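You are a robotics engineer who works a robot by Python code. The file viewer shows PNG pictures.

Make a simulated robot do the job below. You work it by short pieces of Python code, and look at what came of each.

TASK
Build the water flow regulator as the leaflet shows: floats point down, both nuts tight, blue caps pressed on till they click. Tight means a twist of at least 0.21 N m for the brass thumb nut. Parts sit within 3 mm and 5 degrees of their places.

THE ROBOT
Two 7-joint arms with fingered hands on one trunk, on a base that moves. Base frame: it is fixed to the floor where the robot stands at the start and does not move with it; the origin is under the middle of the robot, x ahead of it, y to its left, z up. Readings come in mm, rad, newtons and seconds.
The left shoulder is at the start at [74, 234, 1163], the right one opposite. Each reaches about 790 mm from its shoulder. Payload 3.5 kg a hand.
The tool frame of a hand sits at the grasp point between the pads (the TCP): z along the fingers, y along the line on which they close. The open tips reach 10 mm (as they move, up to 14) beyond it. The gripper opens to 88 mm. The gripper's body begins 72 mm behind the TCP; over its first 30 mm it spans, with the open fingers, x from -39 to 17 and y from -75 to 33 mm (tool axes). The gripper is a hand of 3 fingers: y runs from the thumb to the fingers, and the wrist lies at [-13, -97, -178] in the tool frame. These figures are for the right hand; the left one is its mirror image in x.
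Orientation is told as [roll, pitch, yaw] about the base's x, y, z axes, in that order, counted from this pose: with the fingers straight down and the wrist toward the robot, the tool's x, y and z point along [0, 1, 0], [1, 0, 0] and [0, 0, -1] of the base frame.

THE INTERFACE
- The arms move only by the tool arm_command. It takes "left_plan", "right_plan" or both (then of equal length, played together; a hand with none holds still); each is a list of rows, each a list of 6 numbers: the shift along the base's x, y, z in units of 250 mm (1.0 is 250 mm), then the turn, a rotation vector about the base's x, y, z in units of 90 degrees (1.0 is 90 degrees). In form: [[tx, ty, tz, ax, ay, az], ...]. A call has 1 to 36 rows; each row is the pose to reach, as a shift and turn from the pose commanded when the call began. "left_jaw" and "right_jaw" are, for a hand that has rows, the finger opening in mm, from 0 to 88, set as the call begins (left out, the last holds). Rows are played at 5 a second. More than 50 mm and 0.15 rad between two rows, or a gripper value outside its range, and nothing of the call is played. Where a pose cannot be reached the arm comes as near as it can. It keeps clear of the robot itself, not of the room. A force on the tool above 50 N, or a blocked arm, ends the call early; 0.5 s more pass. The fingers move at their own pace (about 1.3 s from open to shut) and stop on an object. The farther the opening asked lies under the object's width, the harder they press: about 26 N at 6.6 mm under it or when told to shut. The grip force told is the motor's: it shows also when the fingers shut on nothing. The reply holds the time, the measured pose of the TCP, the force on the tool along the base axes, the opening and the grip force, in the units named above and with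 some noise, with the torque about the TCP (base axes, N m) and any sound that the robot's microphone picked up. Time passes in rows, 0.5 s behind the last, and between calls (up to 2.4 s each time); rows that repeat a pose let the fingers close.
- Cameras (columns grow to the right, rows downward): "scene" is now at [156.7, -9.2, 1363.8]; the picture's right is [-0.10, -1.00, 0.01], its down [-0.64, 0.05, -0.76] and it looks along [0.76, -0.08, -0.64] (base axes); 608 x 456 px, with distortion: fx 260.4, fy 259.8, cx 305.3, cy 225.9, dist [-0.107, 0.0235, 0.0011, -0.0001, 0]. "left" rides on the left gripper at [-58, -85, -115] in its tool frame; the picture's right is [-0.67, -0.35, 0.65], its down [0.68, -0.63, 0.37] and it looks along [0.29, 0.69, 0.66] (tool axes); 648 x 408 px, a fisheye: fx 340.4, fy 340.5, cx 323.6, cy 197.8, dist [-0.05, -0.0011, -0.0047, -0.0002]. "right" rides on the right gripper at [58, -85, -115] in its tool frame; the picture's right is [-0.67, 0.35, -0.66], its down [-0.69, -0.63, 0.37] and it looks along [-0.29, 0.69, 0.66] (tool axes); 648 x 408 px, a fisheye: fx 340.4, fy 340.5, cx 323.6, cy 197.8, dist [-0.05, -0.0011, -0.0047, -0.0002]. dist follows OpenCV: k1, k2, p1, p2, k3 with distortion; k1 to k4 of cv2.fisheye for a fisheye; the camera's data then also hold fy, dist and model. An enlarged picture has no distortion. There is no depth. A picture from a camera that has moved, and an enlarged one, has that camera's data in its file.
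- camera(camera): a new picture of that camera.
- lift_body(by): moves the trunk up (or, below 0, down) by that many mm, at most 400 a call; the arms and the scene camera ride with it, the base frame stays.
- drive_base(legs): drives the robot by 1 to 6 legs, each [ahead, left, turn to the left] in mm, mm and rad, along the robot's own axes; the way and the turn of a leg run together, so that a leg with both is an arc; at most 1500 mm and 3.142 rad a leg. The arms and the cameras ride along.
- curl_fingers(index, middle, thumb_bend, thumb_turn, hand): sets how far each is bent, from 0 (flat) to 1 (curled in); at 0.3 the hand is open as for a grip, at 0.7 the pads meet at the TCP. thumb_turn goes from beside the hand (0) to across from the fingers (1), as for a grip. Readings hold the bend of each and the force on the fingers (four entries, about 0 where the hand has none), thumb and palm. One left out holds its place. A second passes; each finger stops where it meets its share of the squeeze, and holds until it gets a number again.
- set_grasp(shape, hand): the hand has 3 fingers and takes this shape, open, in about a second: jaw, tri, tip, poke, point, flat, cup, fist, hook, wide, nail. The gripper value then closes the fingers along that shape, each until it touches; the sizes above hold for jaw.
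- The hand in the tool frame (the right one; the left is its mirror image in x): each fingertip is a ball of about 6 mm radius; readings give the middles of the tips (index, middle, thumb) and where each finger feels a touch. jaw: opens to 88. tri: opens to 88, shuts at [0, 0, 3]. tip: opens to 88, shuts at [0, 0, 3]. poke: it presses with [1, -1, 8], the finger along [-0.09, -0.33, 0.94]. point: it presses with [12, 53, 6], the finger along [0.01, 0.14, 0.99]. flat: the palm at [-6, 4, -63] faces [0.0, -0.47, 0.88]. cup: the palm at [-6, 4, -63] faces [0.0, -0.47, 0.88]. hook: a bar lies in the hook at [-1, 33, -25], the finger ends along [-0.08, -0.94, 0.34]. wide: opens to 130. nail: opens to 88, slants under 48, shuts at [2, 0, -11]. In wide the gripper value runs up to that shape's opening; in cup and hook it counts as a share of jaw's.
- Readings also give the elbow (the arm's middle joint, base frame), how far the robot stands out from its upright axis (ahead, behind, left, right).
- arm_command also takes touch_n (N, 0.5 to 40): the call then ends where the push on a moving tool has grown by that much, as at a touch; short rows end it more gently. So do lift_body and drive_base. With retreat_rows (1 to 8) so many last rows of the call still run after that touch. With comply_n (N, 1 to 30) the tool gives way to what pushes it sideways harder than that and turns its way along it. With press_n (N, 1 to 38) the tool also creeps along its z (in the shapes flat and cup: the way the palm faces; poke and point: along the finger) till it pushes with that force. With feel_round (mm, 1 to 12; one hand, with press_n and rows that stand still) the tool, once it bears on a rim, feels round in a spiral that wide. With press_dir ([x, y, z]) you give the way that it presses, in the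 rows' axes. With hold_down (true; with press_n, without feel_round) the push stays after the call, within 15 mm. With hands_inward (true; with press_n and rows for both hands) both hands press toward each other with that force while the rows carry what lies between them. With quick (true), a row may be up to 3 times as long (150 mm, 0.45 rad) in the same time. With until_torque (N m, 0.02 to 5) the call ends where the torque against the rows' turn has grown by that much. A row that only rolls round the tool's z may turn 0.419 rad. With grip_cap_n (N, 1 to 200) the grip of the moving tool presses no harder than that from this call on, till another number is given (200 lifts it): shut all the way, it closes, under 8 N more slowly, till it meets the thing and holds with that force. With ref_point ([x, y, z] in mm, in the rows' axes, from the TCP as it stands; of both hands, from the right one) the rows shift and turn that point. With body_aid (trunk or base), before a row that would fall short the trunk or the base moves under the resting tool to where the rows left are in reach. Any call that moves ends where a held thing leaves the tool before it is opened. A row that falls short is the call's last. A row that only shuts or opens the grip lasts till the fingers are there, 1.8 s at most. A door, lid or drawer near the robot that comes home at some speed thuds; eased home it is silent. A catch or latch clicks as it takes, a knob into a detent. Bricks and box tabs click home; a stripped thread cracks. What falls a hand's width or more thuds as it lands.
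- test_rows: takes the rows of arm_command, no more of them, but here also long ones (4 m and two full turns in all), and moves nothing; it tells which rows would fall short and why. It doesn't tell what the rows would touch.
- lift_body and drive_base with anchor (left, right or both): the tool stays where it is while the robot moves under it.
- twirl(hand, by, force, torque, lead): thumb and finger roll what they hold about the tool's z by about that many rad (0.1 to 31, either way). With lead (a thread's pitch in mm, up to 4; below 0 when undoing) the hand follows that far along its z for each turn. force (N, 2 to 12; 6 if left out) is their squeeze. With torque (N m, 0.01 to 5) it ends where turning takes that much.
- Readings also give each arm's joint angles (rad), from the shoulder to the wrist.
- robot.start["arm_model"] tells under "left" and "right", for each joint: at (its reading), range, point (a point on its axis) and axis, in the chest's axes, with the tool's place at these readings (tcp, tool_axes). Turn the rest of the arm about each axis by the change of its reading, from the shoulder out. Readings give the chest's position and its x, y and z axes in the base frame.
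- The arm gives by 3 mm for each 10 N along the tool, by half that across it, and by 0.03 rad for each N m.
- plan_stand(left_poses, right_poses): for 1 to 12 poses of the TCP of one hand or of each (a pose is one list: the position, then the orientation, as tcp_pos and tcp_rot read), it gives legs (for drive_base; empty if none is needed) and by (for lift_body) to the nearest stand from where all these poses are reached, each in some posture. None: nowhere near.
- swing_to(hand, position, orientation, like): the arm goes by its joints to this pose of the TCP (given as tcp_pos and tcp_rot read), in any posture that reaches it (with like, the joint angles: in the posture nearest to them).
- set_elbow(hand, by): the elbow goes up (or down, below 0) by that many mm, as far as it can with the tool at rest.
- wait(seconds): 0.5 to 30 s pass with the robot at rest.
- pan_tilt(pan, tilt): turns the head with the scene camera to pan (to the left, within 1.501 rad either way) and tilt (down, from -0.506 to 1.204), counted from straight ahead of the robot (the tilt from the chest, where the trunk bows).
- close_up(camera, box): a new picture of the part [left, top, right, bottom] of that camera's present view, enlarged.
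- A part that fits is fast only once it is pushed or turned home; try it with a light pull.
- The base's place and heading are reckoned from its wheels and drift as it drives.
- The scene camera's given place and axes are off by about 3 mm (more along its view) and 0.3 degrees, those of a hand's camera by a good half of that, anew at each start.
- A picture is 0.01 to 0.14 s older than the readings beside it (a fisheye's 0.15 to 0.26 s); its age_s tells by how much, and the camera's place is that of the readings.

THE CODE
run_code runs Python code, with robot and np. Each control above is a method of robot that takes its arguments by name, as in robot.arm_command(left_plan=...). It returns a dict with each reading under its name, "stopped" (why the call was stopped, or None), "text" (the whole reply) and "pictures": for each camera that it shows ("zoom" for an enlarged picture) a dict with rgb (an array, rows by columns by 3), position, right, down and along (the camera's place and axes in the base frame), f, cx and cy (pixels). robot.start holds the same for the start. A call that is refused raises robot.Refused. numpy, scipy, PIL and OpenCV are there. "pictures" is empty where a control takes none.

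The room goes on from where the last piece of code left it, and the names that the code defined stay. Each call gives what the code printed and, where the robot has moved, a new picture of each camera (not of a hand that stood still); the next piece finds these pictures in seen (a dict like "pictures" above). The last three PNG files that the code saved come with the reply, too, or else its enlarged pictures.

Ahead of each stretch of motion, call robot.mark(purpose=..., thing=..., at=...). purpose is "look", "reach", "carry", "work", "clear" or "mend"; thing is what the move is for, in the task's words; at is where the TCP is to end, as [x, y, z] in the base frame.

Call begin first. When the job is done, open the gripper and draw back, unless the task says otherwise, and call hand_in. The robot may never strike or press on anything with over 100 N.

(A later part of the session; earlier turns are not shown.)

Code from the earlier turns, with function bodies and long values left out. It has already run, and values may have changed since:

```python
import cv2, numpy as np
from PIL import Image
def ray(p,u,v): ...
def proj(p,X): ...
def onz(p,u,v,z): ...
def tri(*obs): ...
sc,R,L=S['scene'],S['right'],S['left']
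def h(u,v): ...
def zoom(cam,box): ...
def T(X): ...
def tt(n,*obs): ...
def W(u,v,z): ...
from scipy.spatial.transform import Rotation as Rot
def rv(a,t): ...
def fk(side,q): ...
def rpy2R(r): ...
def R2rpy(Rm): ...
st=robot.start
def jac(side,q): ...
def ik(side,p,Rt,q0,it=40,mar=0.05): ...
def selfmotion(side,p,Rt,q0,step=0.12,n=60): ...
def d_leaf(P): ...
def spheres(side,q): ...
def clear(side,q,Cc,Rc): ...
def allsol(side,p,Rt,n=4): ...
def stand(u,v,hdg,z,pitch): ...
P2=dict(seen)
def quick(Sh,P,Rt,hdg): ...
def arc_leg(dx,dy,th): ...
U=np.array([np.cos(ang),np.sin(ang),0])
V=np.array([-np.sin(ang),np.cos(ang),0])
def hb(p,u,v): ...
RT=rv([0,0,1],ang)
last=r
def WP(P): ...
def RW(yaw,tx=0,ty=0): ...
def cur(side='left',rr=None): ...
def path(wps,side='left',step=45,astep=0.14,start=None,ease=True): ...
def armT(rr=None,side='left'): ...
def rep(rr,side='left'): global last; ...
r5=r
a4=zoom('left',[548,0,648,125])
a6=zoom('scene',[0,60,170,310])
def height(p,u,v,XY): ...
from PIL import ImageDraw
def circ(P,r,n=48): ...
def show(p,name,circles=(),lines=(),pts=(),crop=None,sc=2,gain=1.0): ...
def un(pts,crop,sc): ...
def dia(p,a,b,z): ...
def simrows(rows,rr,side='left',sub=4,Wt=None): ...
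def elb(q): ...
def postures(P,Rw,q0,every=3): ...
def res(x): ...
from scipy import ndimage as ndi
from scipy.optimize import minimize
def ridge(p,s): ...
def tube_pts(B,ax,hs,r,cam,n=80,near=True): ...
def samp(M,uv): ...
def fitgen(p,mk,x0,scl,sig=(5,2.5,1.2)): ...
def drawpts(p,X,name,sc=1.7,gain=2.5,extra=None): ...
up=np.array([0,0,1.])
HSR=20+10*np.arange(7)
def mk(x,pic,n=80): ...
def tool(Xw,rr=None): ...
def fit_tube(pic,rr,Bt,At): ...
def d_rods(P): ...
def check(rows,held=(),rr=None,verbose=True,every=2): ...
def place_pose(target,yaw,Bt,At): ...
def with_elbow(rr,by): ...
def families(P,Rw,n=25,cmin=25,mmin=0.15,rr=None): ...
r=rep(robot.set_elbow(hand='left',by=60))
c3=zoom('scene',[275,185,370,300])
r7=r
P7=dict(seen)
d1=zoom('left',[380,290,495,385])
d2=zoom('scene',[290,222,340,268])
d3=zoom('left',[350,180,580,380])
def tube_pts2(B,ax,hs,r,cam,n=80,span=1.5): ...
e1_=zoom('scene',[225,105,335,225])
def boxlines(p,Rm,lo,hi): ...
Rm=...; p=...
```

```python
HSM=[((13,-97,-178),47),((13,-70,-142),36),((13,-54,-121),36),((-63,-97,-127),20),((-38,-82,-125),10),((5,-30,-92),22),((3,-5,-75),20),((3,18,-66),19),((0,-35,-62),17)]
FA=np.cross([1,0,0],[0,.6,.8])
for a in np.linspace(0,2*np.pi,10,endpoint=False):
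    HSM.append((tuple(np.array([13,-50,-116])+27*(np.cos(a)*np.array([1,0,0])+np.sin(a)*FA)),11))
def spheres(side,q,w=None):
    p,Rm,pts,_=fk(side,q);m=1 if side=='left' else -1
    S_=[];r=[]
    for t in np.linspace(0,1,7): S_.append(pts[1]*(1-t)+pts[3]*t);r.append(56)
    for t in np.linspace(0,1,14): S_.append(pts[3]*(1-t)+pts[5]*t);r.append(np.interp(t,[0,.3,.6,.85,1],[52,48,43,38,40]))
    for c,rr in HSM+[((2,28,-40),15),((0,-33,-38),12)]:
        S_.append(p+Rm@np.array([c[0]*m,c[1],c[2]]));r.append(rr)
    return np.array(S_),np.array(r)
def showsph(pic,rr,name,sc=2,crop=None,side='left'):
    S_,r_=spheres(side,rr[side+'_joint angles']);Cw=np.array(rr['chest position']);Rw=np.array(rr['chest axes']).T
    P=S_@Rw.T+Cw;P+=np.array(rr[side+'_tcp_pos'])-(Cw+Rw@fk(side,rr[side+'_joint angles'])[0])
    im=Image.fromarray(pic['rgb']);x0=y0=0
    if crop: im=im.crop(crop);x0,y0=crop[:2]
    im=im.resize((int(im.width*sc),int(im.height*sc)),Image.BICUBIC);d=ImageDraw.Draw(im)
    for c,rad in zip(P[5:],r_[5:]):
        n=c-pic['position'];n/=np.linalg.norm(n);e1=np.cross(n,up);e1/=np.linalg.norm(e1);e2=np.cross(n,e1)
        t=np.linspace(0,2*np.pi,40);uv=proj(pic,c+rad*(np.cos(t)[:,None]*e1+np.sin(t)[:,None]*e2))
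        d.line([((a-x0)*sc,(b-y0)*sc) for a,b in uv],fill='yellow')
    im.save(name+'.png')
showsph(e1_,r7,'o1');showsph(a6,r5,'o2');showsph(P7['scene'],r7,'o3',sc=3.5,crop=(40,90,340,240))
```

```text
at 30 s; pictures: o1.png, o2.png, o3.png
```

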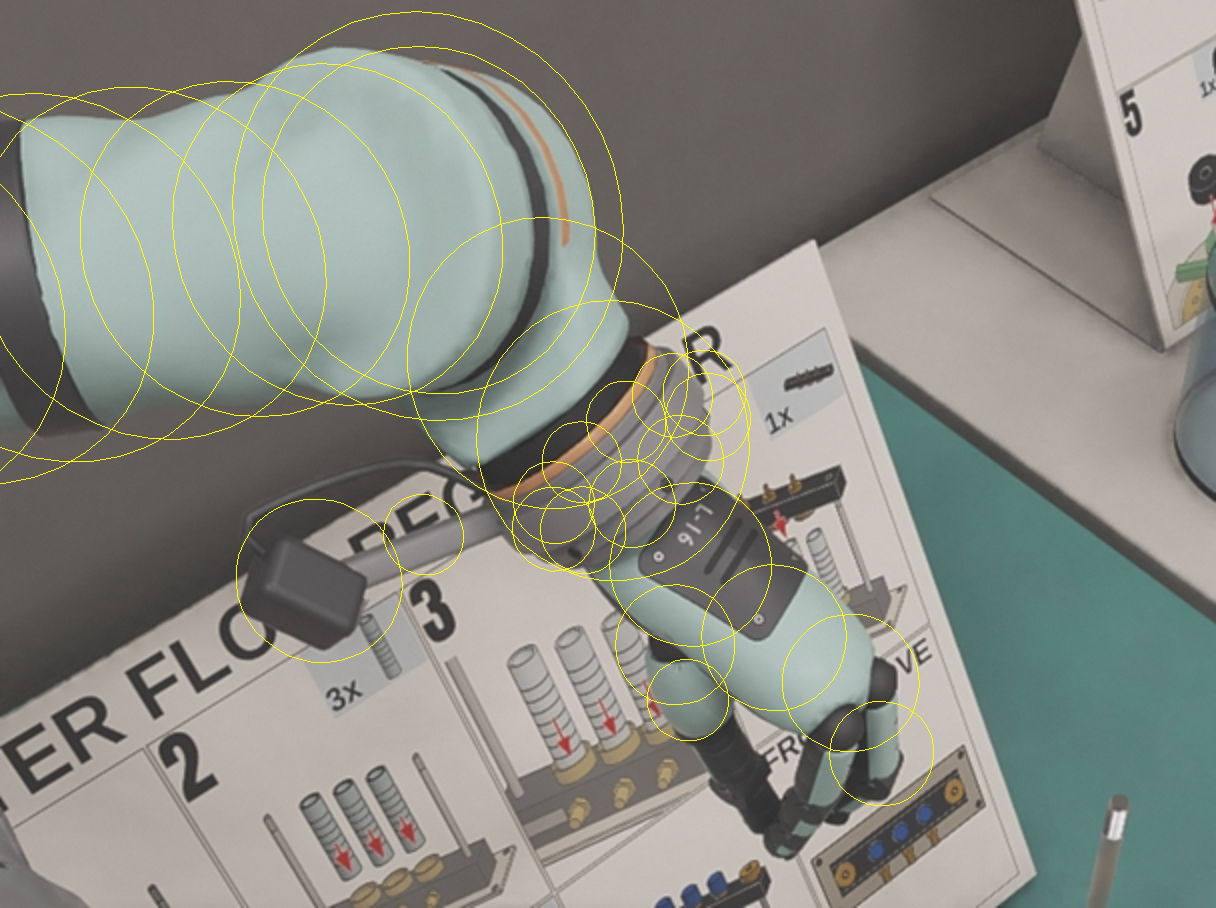

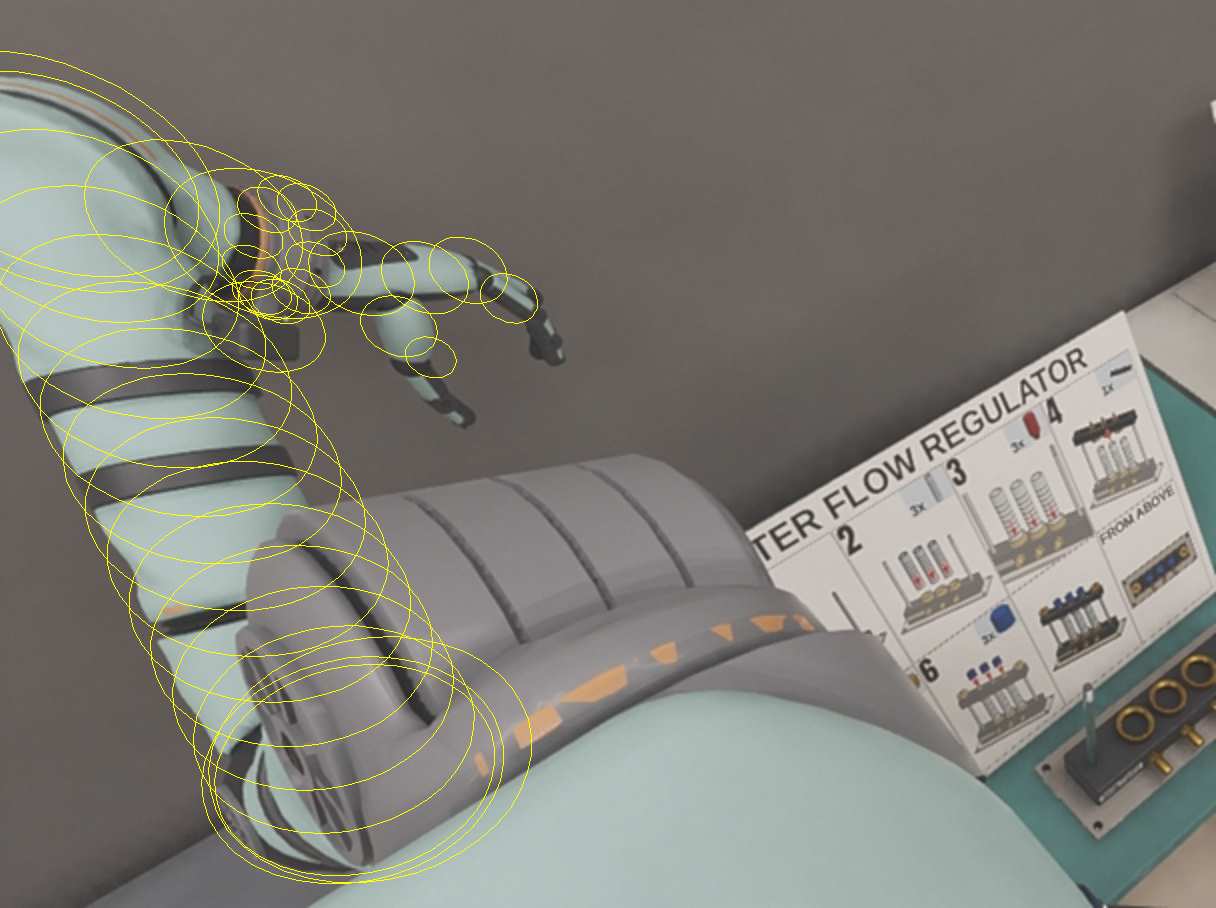

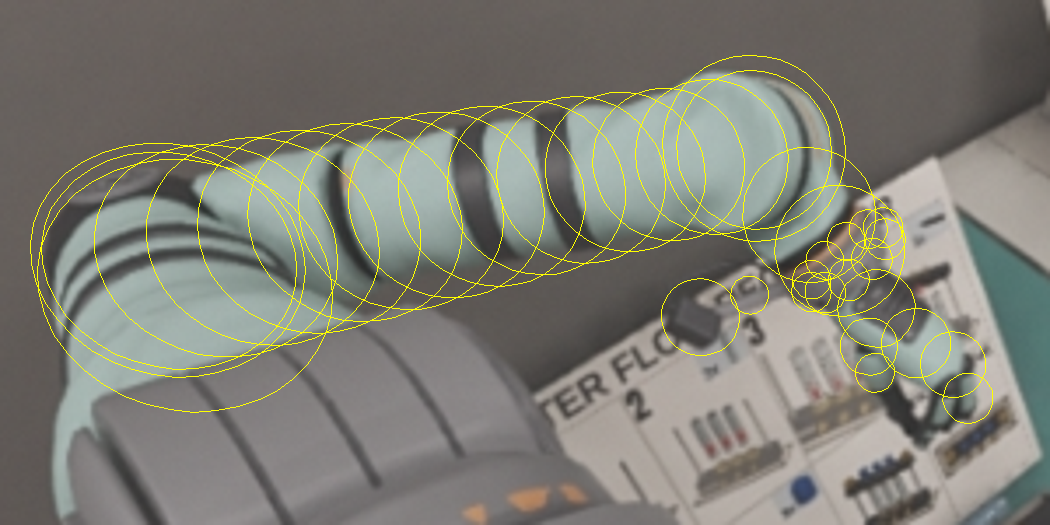

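```python
HSM[0]=((13,-97,-178),44)
def spheres(side,q):
    p,Rm,pts,_=fk(side,q);m=1 if side=='left' else -1
    S_=[];r=[]
    for t in np.linspace(0,1,7): S_.append(pts[1]*(1-t)+pts[3]*t);r.append(56)
    for t in np.linspace(0,1,14): S_.append(pts[3]*(1-t)+pts[5]*t);r.append(np.interp(t,[0,.3,.6,.85,1],[52,44,39,38,41]))
    for c,rr in HSM+[((2,28,-40),15),((0,-33,-38),12)]:
        S_.append(p+Rm@np.array([c[0]*m,c[1],c[2]]));r.append(rr)
    return np.array(S_),np.array(r)
LEAF=dict(u0=55,u1=480,poly=np.array([(156,862),(303,1127),(313,1122),(313,1000),(340,862)],float),wall=575)
def d_box(P,lo,hi):
    P=np.atleast_2d(P);return np.linalg.norm(np.maximum(np.maximum(np.array(lo)-P,P-np.array(hi)),0),axis=1)
def d_base(P): return np.minimum(d_box(P,(224,68,860),(436,113,906)),d_box(P,(274,74,860),(387,107,915)))
def fingers(w):
    y=w/2+6;out=[]
    for t in np.linspace(0,1,5):
        yy=y+(max(30,y*0.6+24)-y)*t
        out+=[((-5-2*t,yy,2-44*t),6.5+1.5*t),((9+2*t,yy,2-44*t),6.5+1.5*t),((0,-y-(max(33,y*.6+22)-y)*t,2-42*t),6.5+4*t)]
    return out
def handclear(P,Rw,w):
    Rb=RT.T@Rw;sp=HSM+fingers(w);Cs=np.array([c for c,_ in sp],float)@Rb.T+P;rr=np.array([a for _,a in sp])
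    return (d_leaf(Cs)-rr),(d_rods(Cs)-rr),(d_base(Cs)-rr)
res_=[]
for yaw in range(-60,21,10):
  for tx in (-20,-10,0,10,20):
    for ty in (-20,-10,0,10,20):
        Rw=RW(yaw,tx,ty);c=np.full(3,1e9)
        for u in np.arange(275,435,10):
            l,ro,b=handclear(np.array([u,144,883.]),Rw,0);n=len(HSM)
            c=np.minimum(c,[min(l[:n].min(),l[n+6:].min()+4),ro.min(),b.min()])
        res_.append((c.min().round(1),yaw,tx,ty,c.round(0)))
res_.sort(key=lambda a:-a[0])
for a in res_[:12]:print(a)
for a in res_:
    if a[2]==0 and a[3]==0: print(a)
```

```text
(np.float64(7.7), -30, -10, 10, array([10., 14.,  8.]))
(np.float64(7.5), -30, 0, 0, array([ 8., 20.,  8.]))
(np.float64(6.7), -20, 20, -10, array([14.,  7., 10.]))
(np.float64(5.4), -20, 10, -10, array([ 5., 16., 13.]))
(np.float64(4.0), -30, 20, -10, array([14., 17.,  4.]))
(np.float64(3.7), -30, 10, 0, array([20., 11.,  4.]))
(np.float64(3.3), -30, 0, 10, array([19.,  5.,  3.]))
(np.float64(3.1), -20, 0, 0, array([14.,  3., 11.]))
(np.float64(2.7), -30, -20, 20, array([10.,  3.,  7.]))
(np.float64(2.7), -30, 10, -10, array([ 3., 23.,  8.]))
(np.float64(2.6), -20, -10, 0, array([ 3., 10., 13.]))
(np.float64(2.6), -10, 0, -10, array([ 3.,  7., 18.]))
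(np.float64(7.5), -30, 0, 0, array([ 8., 20.,  8.]))
(np.float64(3.1), -20, 0, 0, array([14.,  3., 11.]))
(np.float64(-0.2), -40, 0, 0, array([-0., 17.,  6.]))
(np.float64(-9.3), -50, 0, 0, array([-9., 14.,  4.]))
(np.float64(-11.2), 20, 0, 0, array([ 14., -11.,  13.]))
(np.float64(-12.4), 10, 0, 0, array([ 16., -12.,  18.]))
(np.float64(-13.8), 0, 0, 0, array([ 18., -14.,  18.]))
(np.float64(-16.1), -60, 0, 0, array([-16.,  12.,   3.]))
(np.float64(-16.1), -10, 0, 0, array([ 21., -16.,  14.]))
at 30 s; pictures: none, as the robot has not moved
```

```python
Rpush=RW(-27,5,0)
print([a.min().round(1) for a in handclear(np.array([274,142,881.]),Rpush,0)],[a.min().round(1) for a in handclear(np.array([360,142,881.]),Rpush,0)])
rows=path([((283,142,1020),RW(-38,3)),((275,142,960),Rpush),((274,142,906),Rpush)])
qs=check(rows,every=2)
full=path([((283,142,1020),RW(-38,3)),((275,142,960),Rpush),((274,142,881),Rpush),((425,142,881),Rpush)])
check(full,every=3);
```

```text
[np.float64(9.0), np.float64(40.4), np.float64(4.1)] [np.float64(9.0), np.float64(13.0), np.float64(4.1)]
0 [ 293.  130. 1105.] elb [ -10.  335. 1296.] [-0.4   1.26  0.14  2.27  1.91 -1.18 -0.36] leaf,wall,rod,held [117. 184. 104.  64.] lim 0.24
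2 [ 286.  140. 1060.] elb [ -34.  322. 1271.] [-0.46  1.16  0.08  2.27  1.6  -1.09 -0.15] leaf,wall,rod,held [ 92. 197.  73.  45.] lim 0.24
4 [ 277.  142. 1003.] elb [ -56.  293. 1227.] [-0.48  0.98 -0.02  2.23  1.26 -1.09  0.08] leaf,wall,rod,held [ 54. 226.  51.  39.] lim 0.28
6 [271. 142. 928.] elb [ -66.  255. 1184.] [-0.47  0.8  -0.13  2.06  1.04 -1.    0.04] leaf,wall,rod,held [ 38. 264.  39.  23.] lim 0.45
7 [271. 142. 908.] elb [ -65.  248. 1176.] [-0.45  0.77 -0.16  1.99  1.02 -0.95 -0.01] leaf,wall,rod,held [ 29. 271.  39.  13.] lim 0.52
rows 8 worst leaf,wall,rod/held,limit [ 29.48 184.26  12.93   0.24]
0 [ 293.  130. 1104.] elb [ -11.  335. 1296.] [-0.4   1.26  0.14  2.27  1.9  -1.18 -0.36] leaf,wall,rod,held [117. 184. 104.  64.] lim 0.24
3 [ 281.  142. 1028.] elb [ -46.  308. 1248.] [-0.48  1.07  0.02  2.25  1.41 -1.08 -0.02] leaf,wall,rod,held [ 69. 211.  58.  41.] lim 0.26
6 [271. 142. 918.] elb [ -66.  252. 1180.] [-0.46  0.78 -0.15  2.03  1.03 -0.98  0.02] leaf,wall,rod,held [ 35. 267.  39.  18.] lim 0.49
9 [360. 142. 883.] elb [  20.  237. 1145.] [-0.15  0.7  -0.24  1.7   1.07 -0.98 -0.05] leaf,wall,rod,held [ 17. 282.  13.   1.] lim 0.81
11 [422. 142. 883.] elb [  79.  226. 1140.] [ 0.05  0.66 -0.28  1.51  1.12 -1.01 -0.09] leaf,wall,rod,held [ 17. 293.  27.   1.] lim 1.01
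rows 12 worst leaf,wall,rod/held,limit [ 13.79 184.34   0.81   0.24]
at 30 s; pictures: none, as the robot has not moved
```

```python
Rpush=RW(-27,3,0)
print([a.min().round(1) for a in handclear(np.array([360,142.5,881.]),Rpush,0)])
wp=[((283,142,1020),RW(-38,3)),((275,142.5,960),Rpush),((274,142.5,906),Rpush)]
check(path(wp[:2]+[((274,142,881),Rpush),((425,142,881),Rpush)]),rr=with_elbow(last,70),every=4)
robot.mark(purpose='mend',thing='fallen tube behind the base plate',at=list(W(274,142.5,881)))
r=rep(robot.set_elbow(hand='left',by=70))
rows=path(wp);qs=check(rows,verbose=False)
r=rep(robot.arm_command(left_plan=rows))
f1_=zoom('left',[270,190,470,390])
f2_=zoom('scene',[280,222,345,285])
```

```text
[np.float64(8.7), np.float64(14.0), np.float64(5.3)]
0 [ 293.  130. 1105.] elb [  13.  349. 1371.] [-0.44  1.54  0.03  2.27  1.94 -0.84 -0.48] leaf,wall,rod,held [118. 170. 104.  64.] lim 0.25
4 [276. 142. 998.] elb [ -32.  324. 1276.] [-0.46  1.21 -0.18  2.23  1.12 -0.81  0.22] leaf,wall,rod,held [ 67. 195.  49.  39.] lim 0.28
8 [319. 142. 883.] elb [  -1.  277. 1186.] [-0.23  0.9  -0.41  1.81  0.98 -0.72  0.07] leaf,wall,rod,held [  9. 242.  23.   1.] lim 0.7
11 [422. 142. 883.] elb [  90.  259. 1170.] [ 0.1   0.83 -0.49  1.52  1.14 -0.79 -0.01] leaf,wall,rod,held [  6. 260.  27.   1.] lim 1.0
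rows 12 worst leaf,wall,rod/held,limit [  3.44 170.08   0.86   0.24]
t 30.7 stop: None | TCP [ 297.3  126.6 1109.5] rpy [  1.8  -0.7 -64.8] | F [ 1.4 -0.4 -0.4] Tq [-0.003 -0.014  0.   ] | w 0.0 g 11.8
   elbow [  13.  346. 1370.] q [-0.415, 1.532, 0.038, 2.26, 2.0, -0.883, -0.557] clear(leaf,wall) [123. 170.] chest [  -2.  -193.6 1381.2]
rows 8 worst leaf,wall,rod/held,limit [ 23.43 170.48  12.51   0.24]
t 31.3 stop: stopped in row 2 (left hand): the held thing left the tool; the commanded pose is now the measured one | TCP [ 295.6  127.4 1109.9] rpy [  1.8  -0.9 -64.8] | F [-0.3 -0.2 -0.1] Tq [-0.031 -0.007 -0.01 ] | w 0.0 g 12.1
   elbow [  12.  348. 1370.] q [-0.422, 1.531, 0.044, 2.258, 2.005, -0.881, -0.564] clear(leaf,wall) [122. 170.] chest [  -2.4 -193.2 1381.1]
    ["left joints allow a turn about the tool's z of: [3.665, -0.698]", 'stopped in row 2 (left hand): the held thing left the tool; the commanded pose is now the measured one']
at 31 s; pictures: scene, 072_zoom.png, 073_zoom.png
```

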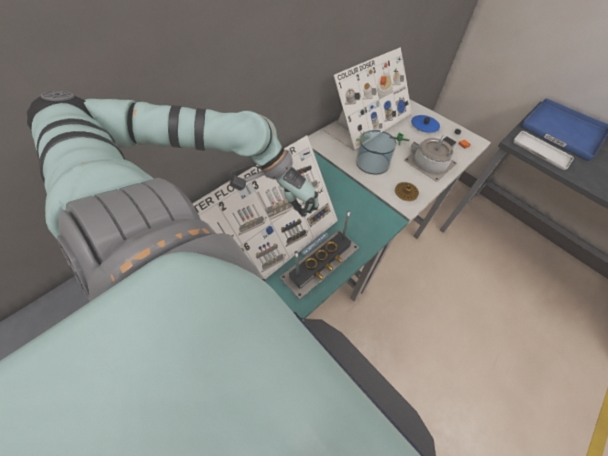

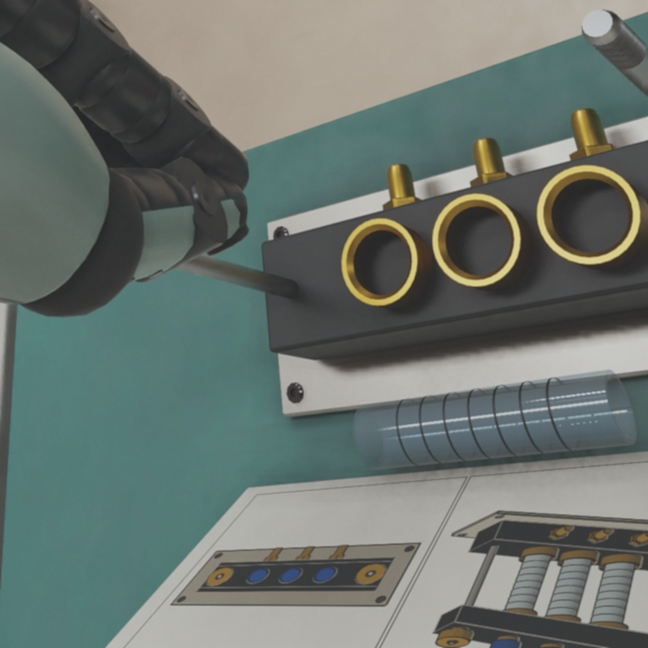

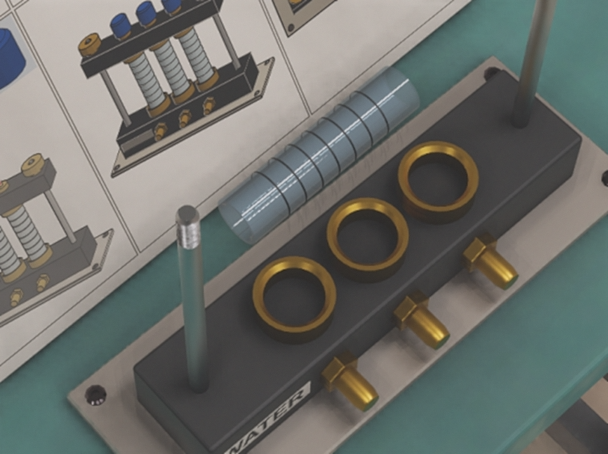

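```python
def after(qs,rr,rows=None):
    "fake reading after simulated rows"
    f=dict(rr);q=qs[-1];f['left_joint angles']=q
    p0,R0_=cur('left',rr)
    if rows is not None:
        x=np.array(rows[-1]);f['left_tcp_pos']=p0+x[:3]*250;f['left_tcp_rot']=R2rpy(Rot.from_rotvec(x[3:]*np.pi/2).as_matrix()@R0_)
    return f
def simseg(rr,wps,held=(),verbose=False,every=3,**kw):
    rows=path(wps,start=cur('left',rr),**kw);qs=check(rows,held,rr,verbose,every);return after(qs,rr,rows)
print('push start');postures((274,142,881),Rpush,last['left_joint angles'],every=3)
print('push end');postures((425,142,881),Rpush,last['left_joint angles'],every=3)
print('regrasp');families((512,146,877),RW(90))
```

```text
push start
[ 1.06  1.14 -2.46  1.89 -0.61 -0.79  2.63] [ 229.  283. 1335.] [ 14. 236.]
[ 0.92  1.23 -2.24  1.9  -0.59 -0.68  2.43] [ 197.  303. 1329.] [ 14. 216.]
[ 0.77  1.29 -2.02  1.91 -0.54 -0.58  2.23] [ 169.  316. 1321.] [ 14. 203.]
[ 0.61  1.33 -1.81  1.91 -0.45 -0.51  2.02] [ 143.  324. 1313.] [ 14. 195.]
[ 0.45  1.34 -1.6   1.91 -0.33 -0.45  1.81] [ 120.  328. 1303.] [ 14. 191.]
[ 0.31  1.34 -1.41  1.91 -0.19 -0.42  1.58] [  99.  330. 1294.] [ 14. 189.]
[ 0.18  1.32 -1.24  1.91 -0.03 -0.4   1.35] [  79.  331. 1284.] [ 14. 188.]
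[ 0.06  1.29 -1.08  1.91  0.15 -0.39  1.11] [  61.  329. 1274.] [ 14. 190.]
[-0.05  1.24 -0.93  1.9   0.34 -0.41  0.86] [  42.  325. 1262.] [ 14. 194.]
[-0.15  1.18 -0.78  1.9   0.52 -0.44  0.62] [  21.  319. 1249.] [ 14. 200.]
[-0.25  1.1  -0.63  1.89  0.69 -0.5   0.39] [  -1.  308. 1232.] [ 13. 211.]
[-0.33  0.99 -0.46  1.89  0.85 -0.6   0.17] [ -25.  290. 1210.] [ 14. 229.]
[-0.4   0.83 -0.29  1.88  0.97 -0.74 -0.03] [ -50.  261. 1184.] [ 14. 258.]
[-0.44  0.65 -0.13  1.88  1.04 -0.91 -0.2 ] [ -69.  221. 1155.] [ 14. 298.]
[-0.45  0.44  0.04  1.88  1.08 -1.09 -0.35] [ -77.  171. 1127.] [ 14. 338.]
[-0.43  0.22  0.21  1.88  1.09 -1.29 -0.48] [ -72.  115. 1105.] [ 14. 338.]
[-0.36  0.01  0.39  1.89  1.08 -1.47 -0.6 ] [ -51.   60. 1091.] [ 14. 338.]
[-0.26 -0.17  0.59  1.89  1.05 -1.63 -0.72] [ -19.   11. 1086.] [ 14. 338.]
[-0.13 -0.32  0.82  1.9   1.   -1.77 -0.85] [  20.  -28. 1089.] [ 14. 338.]
push end
[ 1.21  0.95 -2.4   1.49 -0.82 -0.41  2.92] [ 281.  235. 1339.] [ 14. 284.]
[ 1.11  1.02 -2.23  1.5  -0.73 -0.31  2.66] [ 262.  253. 1329.] [ 14. 266.]
[ 1.03  1.06 -2.08  1.5  -0.58 -0.24  2.39] [ 247.  265. 1321.] [ 14. 254.]
[ 0.97  1.09 -1.98  1.5  -0.39 -0.21  2.11] [ 235.  272. 1314.] [ 14. 247.]
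[ 0.91  1.1  -1.88  1.5  -0.18 -0.19  1.84] [ 226.  278. 1307.] [ 14. 241.]
[ 0.86  1.12 -1.8   1.5   0.04 -0.18  1.58] [ 217.  282. 1301.] [ 14. 237.]
[ 0.8   1.12 -1.71  1.51  0.26 -0.19  1.31] [ 209.  285. 1295.] [ 14. 234.]
[ 0.74  1.13 -1.62  1.51  0.48 -0.21  1.05] [ 200.  288. 1287.] [ 14. 231.]
[ 0.67  1.13 -1.5   1.51  0.69 -0.24  0.8 ] [ 188.  291. 1278.] [ 14. 228.]
[ 0.57  1.12 -1.34  1.5   0.88 -0.3   0.56] [ 173.  293. 1264.] [ 14. 226.]
[ 0.44  1.08 -1.14  1.5   1.02 -0.4   0.36] [ 154.  292. 1245.] [ 14. 227.]
[ 0.31  1.02 -0.91  1.5   1.11 -0.52  0.19] [ 131.  286. 1221.] [ 14. 233.]
[ 0.18  0.91 -0.67  1.49  1.15 -0.67  0.05] [ 108.  272. 1192.] [ 14. 247.]
[ 0.09  0.77 -0.43  1.48  1.15 -0.84 -0.07] [  88.  247. 1160.] [  9. 272.]
[ 0.03  0.6  -0.2   1.48  1.12 -1.02 -0.18] [  74.  212. 1131.] [ 14. 307.]
[ 0.02  0.41  0.02  1.48  1.07 -1.19 -0.3 ] [  70.  168. 1106.] [ 14. 338.]
[ 0.04  0.22  0.24  1.48  1.   -1.34 -0.42] [  76.  120. 1091.] [ 14. 338.]
[ 0.1   0.04  0.46  1.49  0.9  -1.47 -0.56] [  93.   72. 1086.] [ 14. 338.]
[ 0.2  -0.11  0.7   1.49  0.8  -1.57 -0.7 ] [ 117.   31. 1090.] [ 14. 338.]
[ 0.33 -0.22  0.95  1.5   0.69 -1.63 -0.85] [ 146.   -2. 1103.] [ 14. 338.]
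[ 0.48 -0.3   1.2   1.5   0.57 -1.66 -1.  ] [ 175.  -25. 1121.] [ 14. 338.]
[ 0.64 -0.33  1.46  1.51  0.46 -1.66 -1.16] [ 205.  -40. 1143.] [ 14. 338.]
[ 0.8  -0.33  1.71  1.51  0.34 -1.64 -1.31] [ 233.  -47. 1167.] [ 14. 338.]
[ 0.95 -0.29  1.95  1.5   0.21 -1.6  -1.48] [ 261.  -47. 1193.] [ 14. 338.]
[ 1.09 -0.22  2.19  1.5   0.07 -1.54 -1.65] [ 287.  -39. 1220.] [ 14. 338.]
[ 1.21 -0.13  2.4   1.49 -0.07 -1.46 -1.83] [ 310.  -23. 1248.] [ 14. 338.]
regrasp
   64 [ 0.56  0.04  0.18  0.82 -0.17 -1.68  2.19] [ 225.   46. 1142.] [ 17. 386.]
   15 [ 1.04  0.52 -1.82  0.84 -2.44  1.44 -1.13] [ 307.  129. 1253.] [ 17. 386.]
   40 [ 0.59  0.28 -0.41  0.82  2.46  1.81 -1.78] [ 235.  100. 1155.] [ 17. 386.]
at 31 s; pictures: none, as the robot has not moved
```

```python
wpA=[((283,142,1020),RW(-38,3)),((275,142.5,960),Rpush),((274,142.5,881),Rpush)]
wpB=[((428,142.5,881),Rpush)]
wpC=[((424,142,935),Rpush),((470,140,1000),RW(15)),((510,144,985),RW(70)),((514,146,930),RW(90)),((514,146,877),RW(90))]
for by in (0,-70,-120,-170,-220):
    print('--',by);f=with_elbow(last,by)
    for wp in (wpA,wpB,wpC):
        f=simseg(f,wp);print('    ',np.round(f['left_joint angles'],2),elb(f['left_joint angles']).round(0))
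```

```text
-- 0
rows 8 worst leaf,wall,rod/held,limit [ 14.39 170.21   0.21   0.24]
     [-0.38  0.92 -0.37  1.9   0.9  -0.66  0.07] [ -43.  277. 1196.]
rows 5 worst leaf,wall,rod/held,limit [  5.1  241.66   0.26   0.65]
     [ 0.11  0.82 -0.5   1.49  1.15 -0.79 -0.02] [  92.  257. 1168.]
rows 19 worst leaf,wall,rod/held,limit [  7.59 236.99   9.39   0.54]
     [ 0.55  0.17 -0.13  0.84  0.17 -1.78  2.35] [ 225.   76. 1142.]
-- -70
rows 8 worst leaf,wall,rod/held,limit [ 14.35 184.14   0.15   0.24]
     [-0.44  0.72 -0.19  1.89  1.01 -0.83 -0.14] [ -68.  238. 1165.]
rows 5 worst leaf,wall,rod/held,limit [ 14.4  280.59   0.19   0.66]
     [ 0.05  0.66 -0.27  1.49  1.13 -0.96 -0.14] [  75.  225. 1138.]
rows 19 worst leaf,wall,rod/held,limit [  6.86 270.8   10.83   0.43]
     [ 0.55  0.08  0.08  0.84 -0.05 -1.73  2.24] [ 223.   56. 1139.]
-- -120
rows 8 worst leaf,wall,rod/held,limit [ 14.29 206.93   0.03   0.24]
     [-0.46  0.52 -0.02  1.89  1.07 -1.02 -0.29] [ -81.  191. 1136.]
rows 5 worst leaf,wall,rod/held,limit [ 14.33 324.79   0.07   0.66]
     [ 0.02  0.5  -0.08  1.49  1.09 -1.11 -0.24] [  68.  189. 1114.]
rows 19 worst leaf,wall,rod/held,limit [ 16.19 310.45  10.7    0.34]
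     [ 0.56  0.01  0.26  0.84 -0.24 -1.66  2.15] [ 223.   38. 1139.]
-- -170
rows 8 worst leaf,wall,rod/held,limit [ 14.36 237.71   0.16   0.23]
     [-0.45  0.3   0.15  1.89  1.09 -1.22 -0.43] [ -80.  134. 1111.]
rows 5 worst leaf,wall,rod/held,limit [ 14.4  337.54   0.2    0.66]
     [ 0.02  0.32  0.12  1.49  1.04 -1.26 -0.35] [  69.  146. 1095.]
rows 19 worst leaf,wall,rod/held,limit [ 16.23 337.75  10.82   0.24]
     [ 0.59 -0.07  0.44  0.84 -0.44 -1.58  2.06] [ 225.   20. 1142.]
-- -220
rows 8 worst leaf,wall,rod/held,limit [ 14.37 284.13   0.19   0.23]
     [-0.37  0.01  0.4   1.9   1.08 -1.48 -0.61] [ -55.   57. 1089.]
rows 5 worst leaf,wall,rod/held,limit [ 14.41 337.52   0.23   0.42]
     [ 0.08  0.1   0.38  1.49  0.94 -1.43 -0.51] [  84.   88. 1084.]
rows 19 worst leaf,wall,rod/held,limit [ 16.23 337.72  10.83   0.12]
     [ 0.64 -0.15  0.68  0.84 -0.68 -1.47  1.97] [ 231.   -0. 1149.]
at 31 s; pictures: none, as the robot has not moved
```

```python
robot.mark(purpose='mend',thing='fallen tube behind the base plate',at=list(W(274,142.5,881)))
r=rep(robot.set_elbow(hand='left',by=-125))
rows=path(wp_:=[((283,142,1020),RW(-38,3)),((275,142.5,960),Rpush),((274,142.5,903),Rpush)]);qs=check(rows,verbose=False)
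r=rep(robot.arm_command(left_plan=rows))
f1_=zoom('left',[270,190,470,390])
f2_=zoom('scene',[280,222,345,285])
print(r['left_fingertips'])
```

```text
t 32.5 stop: None | TCP [ 296.7  126.8 1111.4] rpy [  1.8  -0.9 -64.8] | F [0.7 0.9 0.7] Tq [0.026 0.016 0.   ] | w 0.0 g 11.9
   elbow [ -13.  310. 1246.] q [-0.325, 1.075, 0.209, 2.265, 1.965, -1.466, -0.319] clear(leaf,wall) [ 81. 205.] chest [  -2.3 -193.6 1381.5]
rows 8 worst leaf,wall,rod/held,limit [ 24.29 207.37  10.04   0.24]
t 34.6 stop: None | TCP [272.  140.9 903.4] rpy [  0.    3.2 -26.9] | F [ 0.4  0.1 -0.5] Tq [ 0.014 -0.003 -0.02 ] | w 0.0 g 11.8
   elbow [ -80.  198. 1150.] q [-0.485, 0.557, -0.009, 1.974, 1.082, -1.063, -0.215] clear(leaf,wall) [ 26. 320.] chest [  -2.1 -193.6 1381.2]
    ["left joints allow a turn about the tool's z of: [5.236, -0.873]"]
[[-2.0, 3.3, 2.6], [9.5, 2.0, 1.8], [2.1, -2.6, 0.7]]
at 35 s; pictures: scene, left, 077_zoom.png, 078_zoom.png
```

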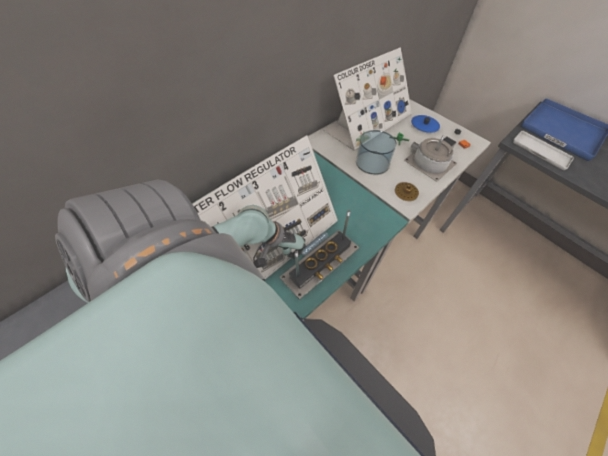

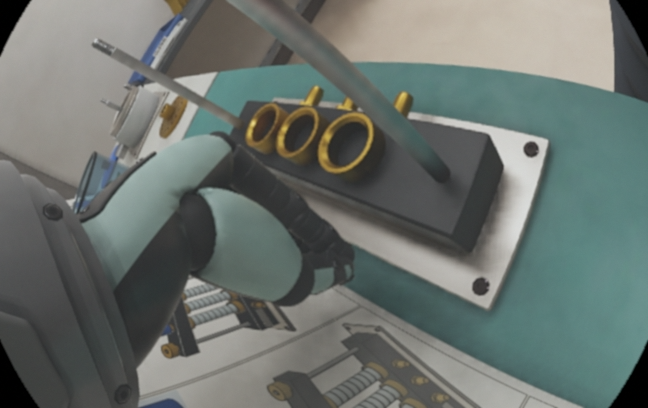

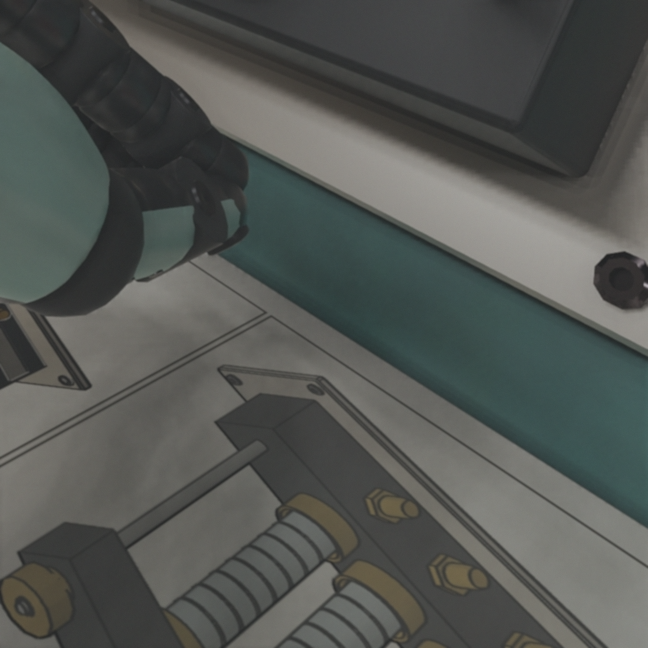

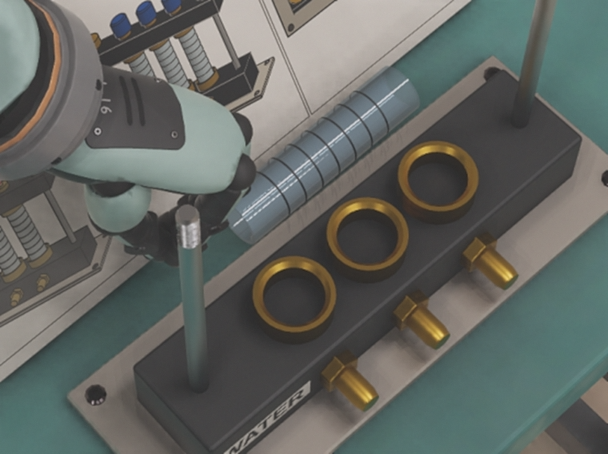

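```python
r8=last;P8=dict(seen)
g1=zoom('left',[230,70,570,330])
L8=P8['left']
tt('h1',(d3,459,283),(L8,481,286),(a4,435,598))
tt('h2',(d3,393,141),(L8,531,149))
tt('corner1',(d3,493,301),(L8,489,309))
tt('s1',(d3,234,226),(L8,347,142))
tt('s2',(d3,160,242),(L8,297,133))
tt('s3',(d3,97,257),(L8,263,126))
tt('rod2',(a4,339,283),(L8,95,42))
print(T(L8['position']))
```

```text
h1 [1236. -264.  866.] [219. 124. 866.] [0.49, 0.48, 0.15]
h2 [1199. -327.  863.] [219.  50. 863.] [0.2, 0.2]
corner1 [1234. -252.  863.] [210. 133. 863.] [0.12, 0.12]
s1 [1283. -334.  910.] [295.  88. 910.] [0.15, 0.15]
s2 [1318. -355.  912.] [336.  88. 912.] [0.67, 0.67]
s3 [1352. -376.  911.] [376.  88. 911.] [0.56, 0.56]
rod2 [1392. -400. 1042.] [ 423.   88. 1042.] [0.36, 0.36]
[ 175.918  124.325 1025.   ]
at 35 s; pictures: 080_zoom.png
```

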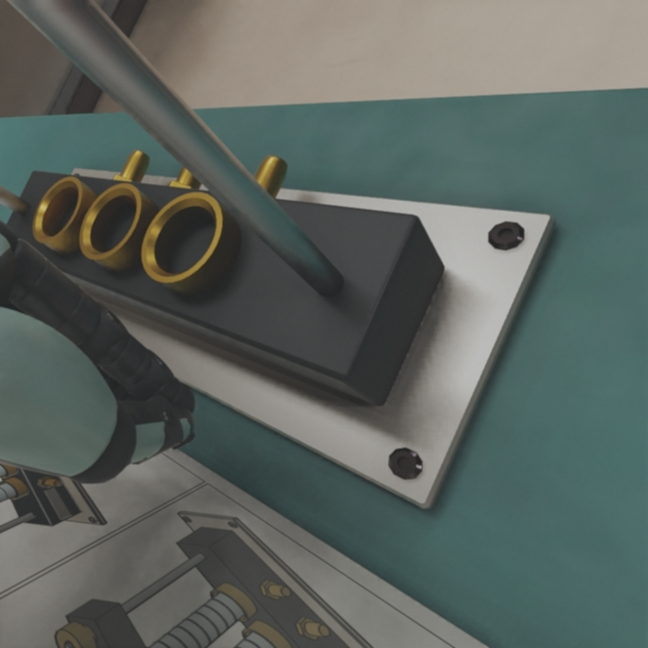

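```python
RODS=[(245,88,1043),(424,88,1043)]
def d_base(P): return np.minimum(d_box(P,(228,66,860),(440,110,902)),d_box(P,(278,71,860),(392,105,912)))
p0=T(cur()[0])
rows=path([((276,141.5,884),Rpush),((290,141.5,879),Rpush),((360,141.7,879),Rpush)],step=8,ease=False)
print(len(rows))
robot.mark(purpose='mend',thing='slide the fallen tube out of the trough',at=list(W(432,142,879)))
r=rep(robot.arm_command(left_plan=rows,touch_n=4))
print(r['left_finger forces'],r.get('left_touch'))
f2_=zoom('scene',[285,200,365,285])
```

```text
14
t 39.9 stop: None | TCP [360.  142.8 877.8] rpy [  0.1   3.2 -26.9] | F [-0.2  0.3  0. ] Tq [-0.017 -0.01   0.03 ] | w 0.0 g 12.1
   elbow [   1.  191. 1119.] q [-0.19, 0.511, -0.058, 1.679, 1.077, -1.082, -0.239] clear(leaf,wall) [ 13. 327.] chest [  -1.7 -194.  1381.1]
    ["left joints allow a turn about the tool's z of: [4.189, -1.047]"]
[0.0, 0.1, 0.0, 0.0, 0.0, 0.0] None
at 40 s; pictures: scene, left, 082_zoom.png
```

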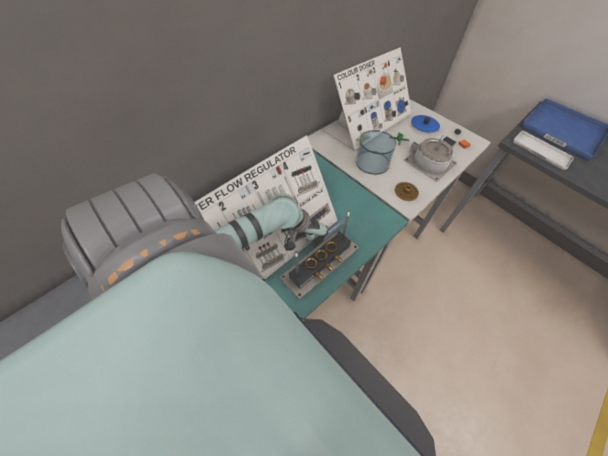

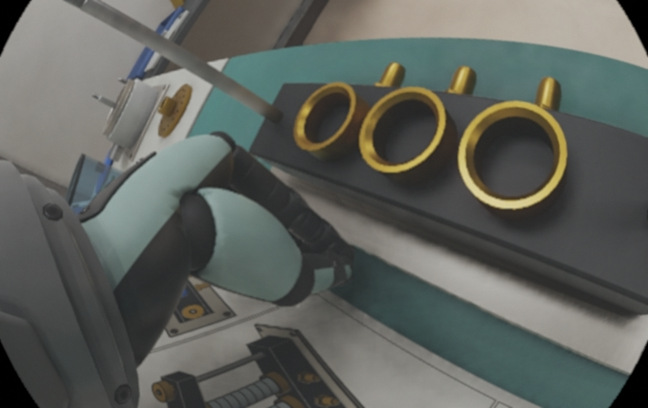

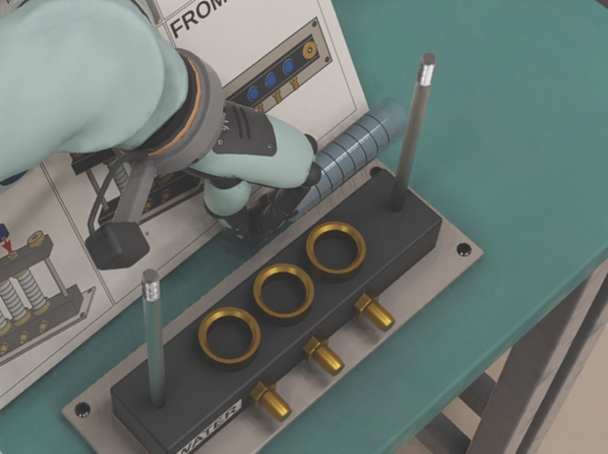

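```python
r9=last
g2=zoom('left',[280,50,590,230])
print(T(onz(f2_,392,112,872)))
rows=path([((426,142.5,878),None)],step=8,ease=False)
r=rep(robot.arm_command(left_plan=rows,touch_n=4))
r10=r
f2_=zoom('scene',[305,195,385,275])
g3=zoom('left',[300,30,648,300])
```

```text
[482.896 150.844 872.   ]
t 43.0 stop: None | TCP [426.9 140.5 876.5] rpy [  0.1   3.2 -26.9] | F [-0.6 -0.  -0.5] Tq [0.009 0.005 0.02 ] | w 0.0 g 12.4
   elbow [  72.  187. 1118.] q [0.017, 0.504, -0.091, 1.477, 1.093, -1.091, -0.244] clear(leaf,wall) [ 13. 329.] chest [  -0.5 -193.9 1381.6]
    ["left joints allow a turn about the tool's z of: [1.92, -1.396]"]
at 43 s; pictures: scene, left, 084_zoom.png, 086_zoom.png, 087_zoom.png
```

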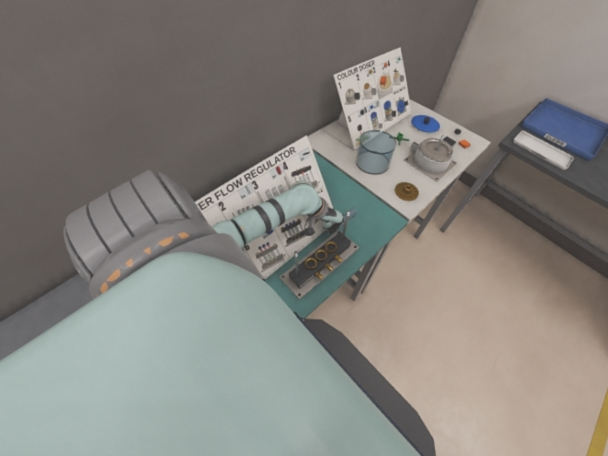

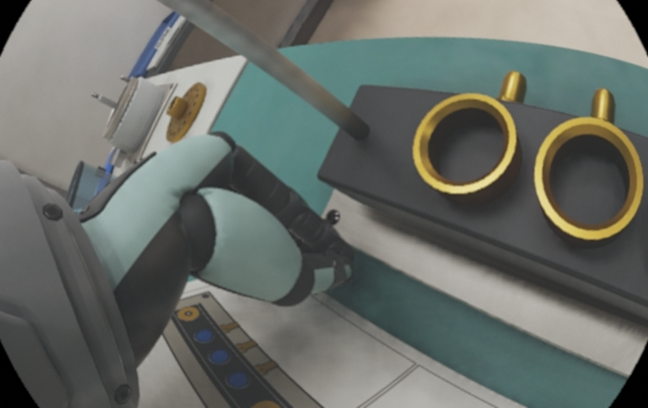

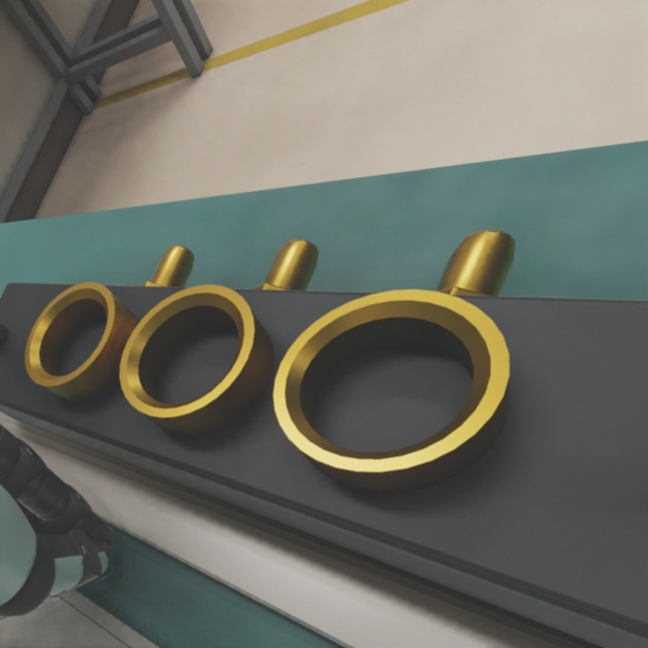

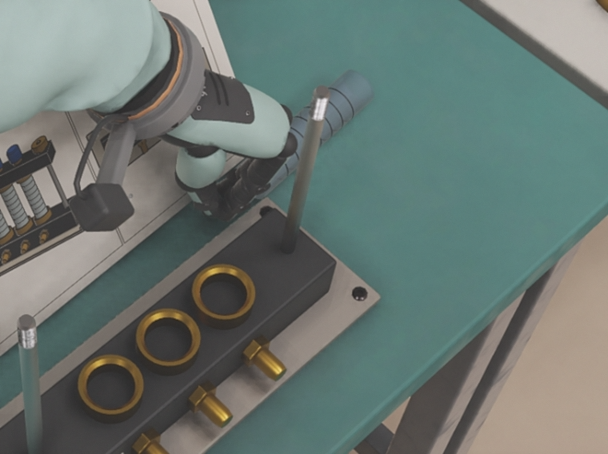

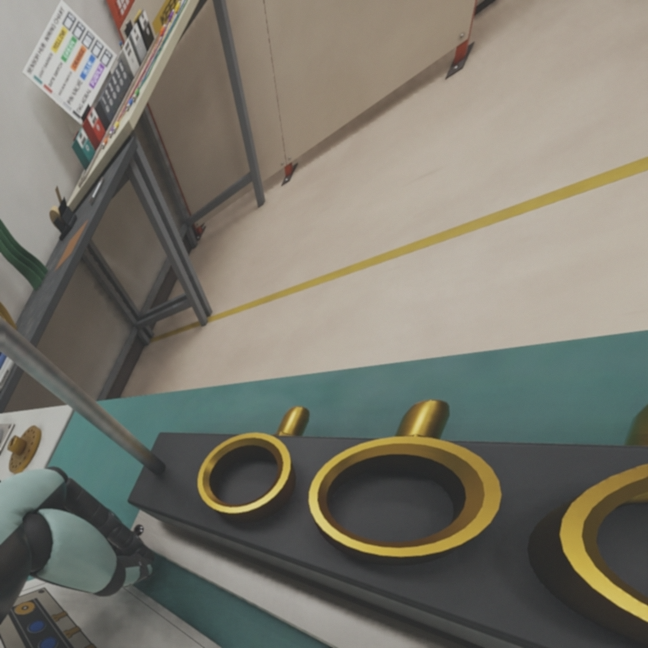

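```python
def edgemap(p,kind,s):
    im=p['rgb'].astype(float)
    if kind=='brass': g=(im[...,0]+im[...,1])/2-im[...,2]
    elif kind=='red': g=im[...,0]-(im[...,1]+im[...,2])/2
    elif kind=='blue': g=im[...,2]-(im[...,1]+im[...,0])/2
    elif kind=='dark': g=-im.mean(2)
    else: g=im.mean(2)
    return ndi.gaussian_filter(g,s)
def ring_score(G,p,P,r,d=0.35):
    return (samp(G,proj(p,circ(P,r-d,72)))-samp(G,proj(p,circ(P,r+d,72)))).mean()
def fit_ring(p,P,r,kind='brass',free=(0,1),sig=(4,2,1)):
    x=np.array([*P,r],float);fr=list(free)
    for s in sig:
        G=edgemap(p,kind,s)
        def f(y):
            xx=x.copy();xx[fr]+=y;return -ring_score(G,p,xx[:3],xx[3])
        o=minimize(f,np.zeros(len(fr)),method='Nelder-Mead',options=dict(initial_simplex=np.vstack([np.zeros(len(fr)),np.eye(len(fr))*s*0.3]),xatol=0.01,fatol=1e-3));x[fr]+=o.x
    return x,-o.fun
obsS={0:[],1:[],2:[]}
for nm,pic,ids in (('g1',g1,(0,1,2)),('g2',g2,(0,1,2)),('g3',g3,(1,2)),('d3',d3,(0,1,2)),('scene',f2_,(0,1,2))):
    for i in ids:
        x,s_=fit_ring(pic,(295+40*i,88,911),16.3,free=(0,1,3),sig=(6,3,1));print(nm,i,x,round(s_,1))
        if nm!='scene': obsS[i].append((pic,*proj(pic,WP(x[:3]))))
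for i in range(3): tt('s%d'%i,*obsS[i])
mk2=lambda x,n=80:tube_pts2(W(x[0],x[1],872),U+V*x[2],HSR[3:],12.25,f2_['position'],n)
best=max([fitgen(f2_,mk2,[u0,v0,0],[1,1,.01],sig=(3,1.2)) for u0 in (440,444,448) for v0 in (145,150)],key=lambda a:a[1]);print(best)
print(T(onz(f2_,358,85,872)))
drawpts(f2_,mk2(best[0],20),'o1')
```

```text
g1 0 [296.56   87.899 911.     16.932] 27.1
g1 1 [337.409  87.984 911.     16.897] 15.0
g1 2 [378.311  87.883 911.     17.067] 11.1
g2 0 [294.671  86.864 911.     16.928] 73.9
g2 1 [335.625  86.888 911.     16.922] 52.9
g2 2 [376.578  86.908 911.     16.895] 28.2
g3 1 [334.604  87.342 911.     17.14 ] 56.5
g3 2 [376.061  87.233 911.     17.243] 36.3
d3 0 [296.054  87.163 911.     17.023] 24.3
d3 1 [336.565  87.184 911.     17.073] 21.5
d3 2 [377.045  87.182 911.     17.047] 23.6
scene 0 [290.268  90.94  911.     16.517] 15.1
scene 1 [330.396  91.201 911.     16.508] 15.1
scene 2 [370.518  91.448 911.     16.486] 14.6
s0 [1283. -334.  913.] [295.  88. 913.] [0.51, 0.74, 0.73]
s1 [1317. -355.  913.] [335.  88. 913.] [0.52, 0.71, 0.33, 0.87]
s2 [1352. -376.  912.] [376.  88. 912.] [0.6, 0.63, 0.28, 0.53]
(array([450.654, 146.893,   0.065]), np.float64(0.33177923987144503))
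[550.926 153.544 872.   ]
at 43 s; pictures: o1.png
```

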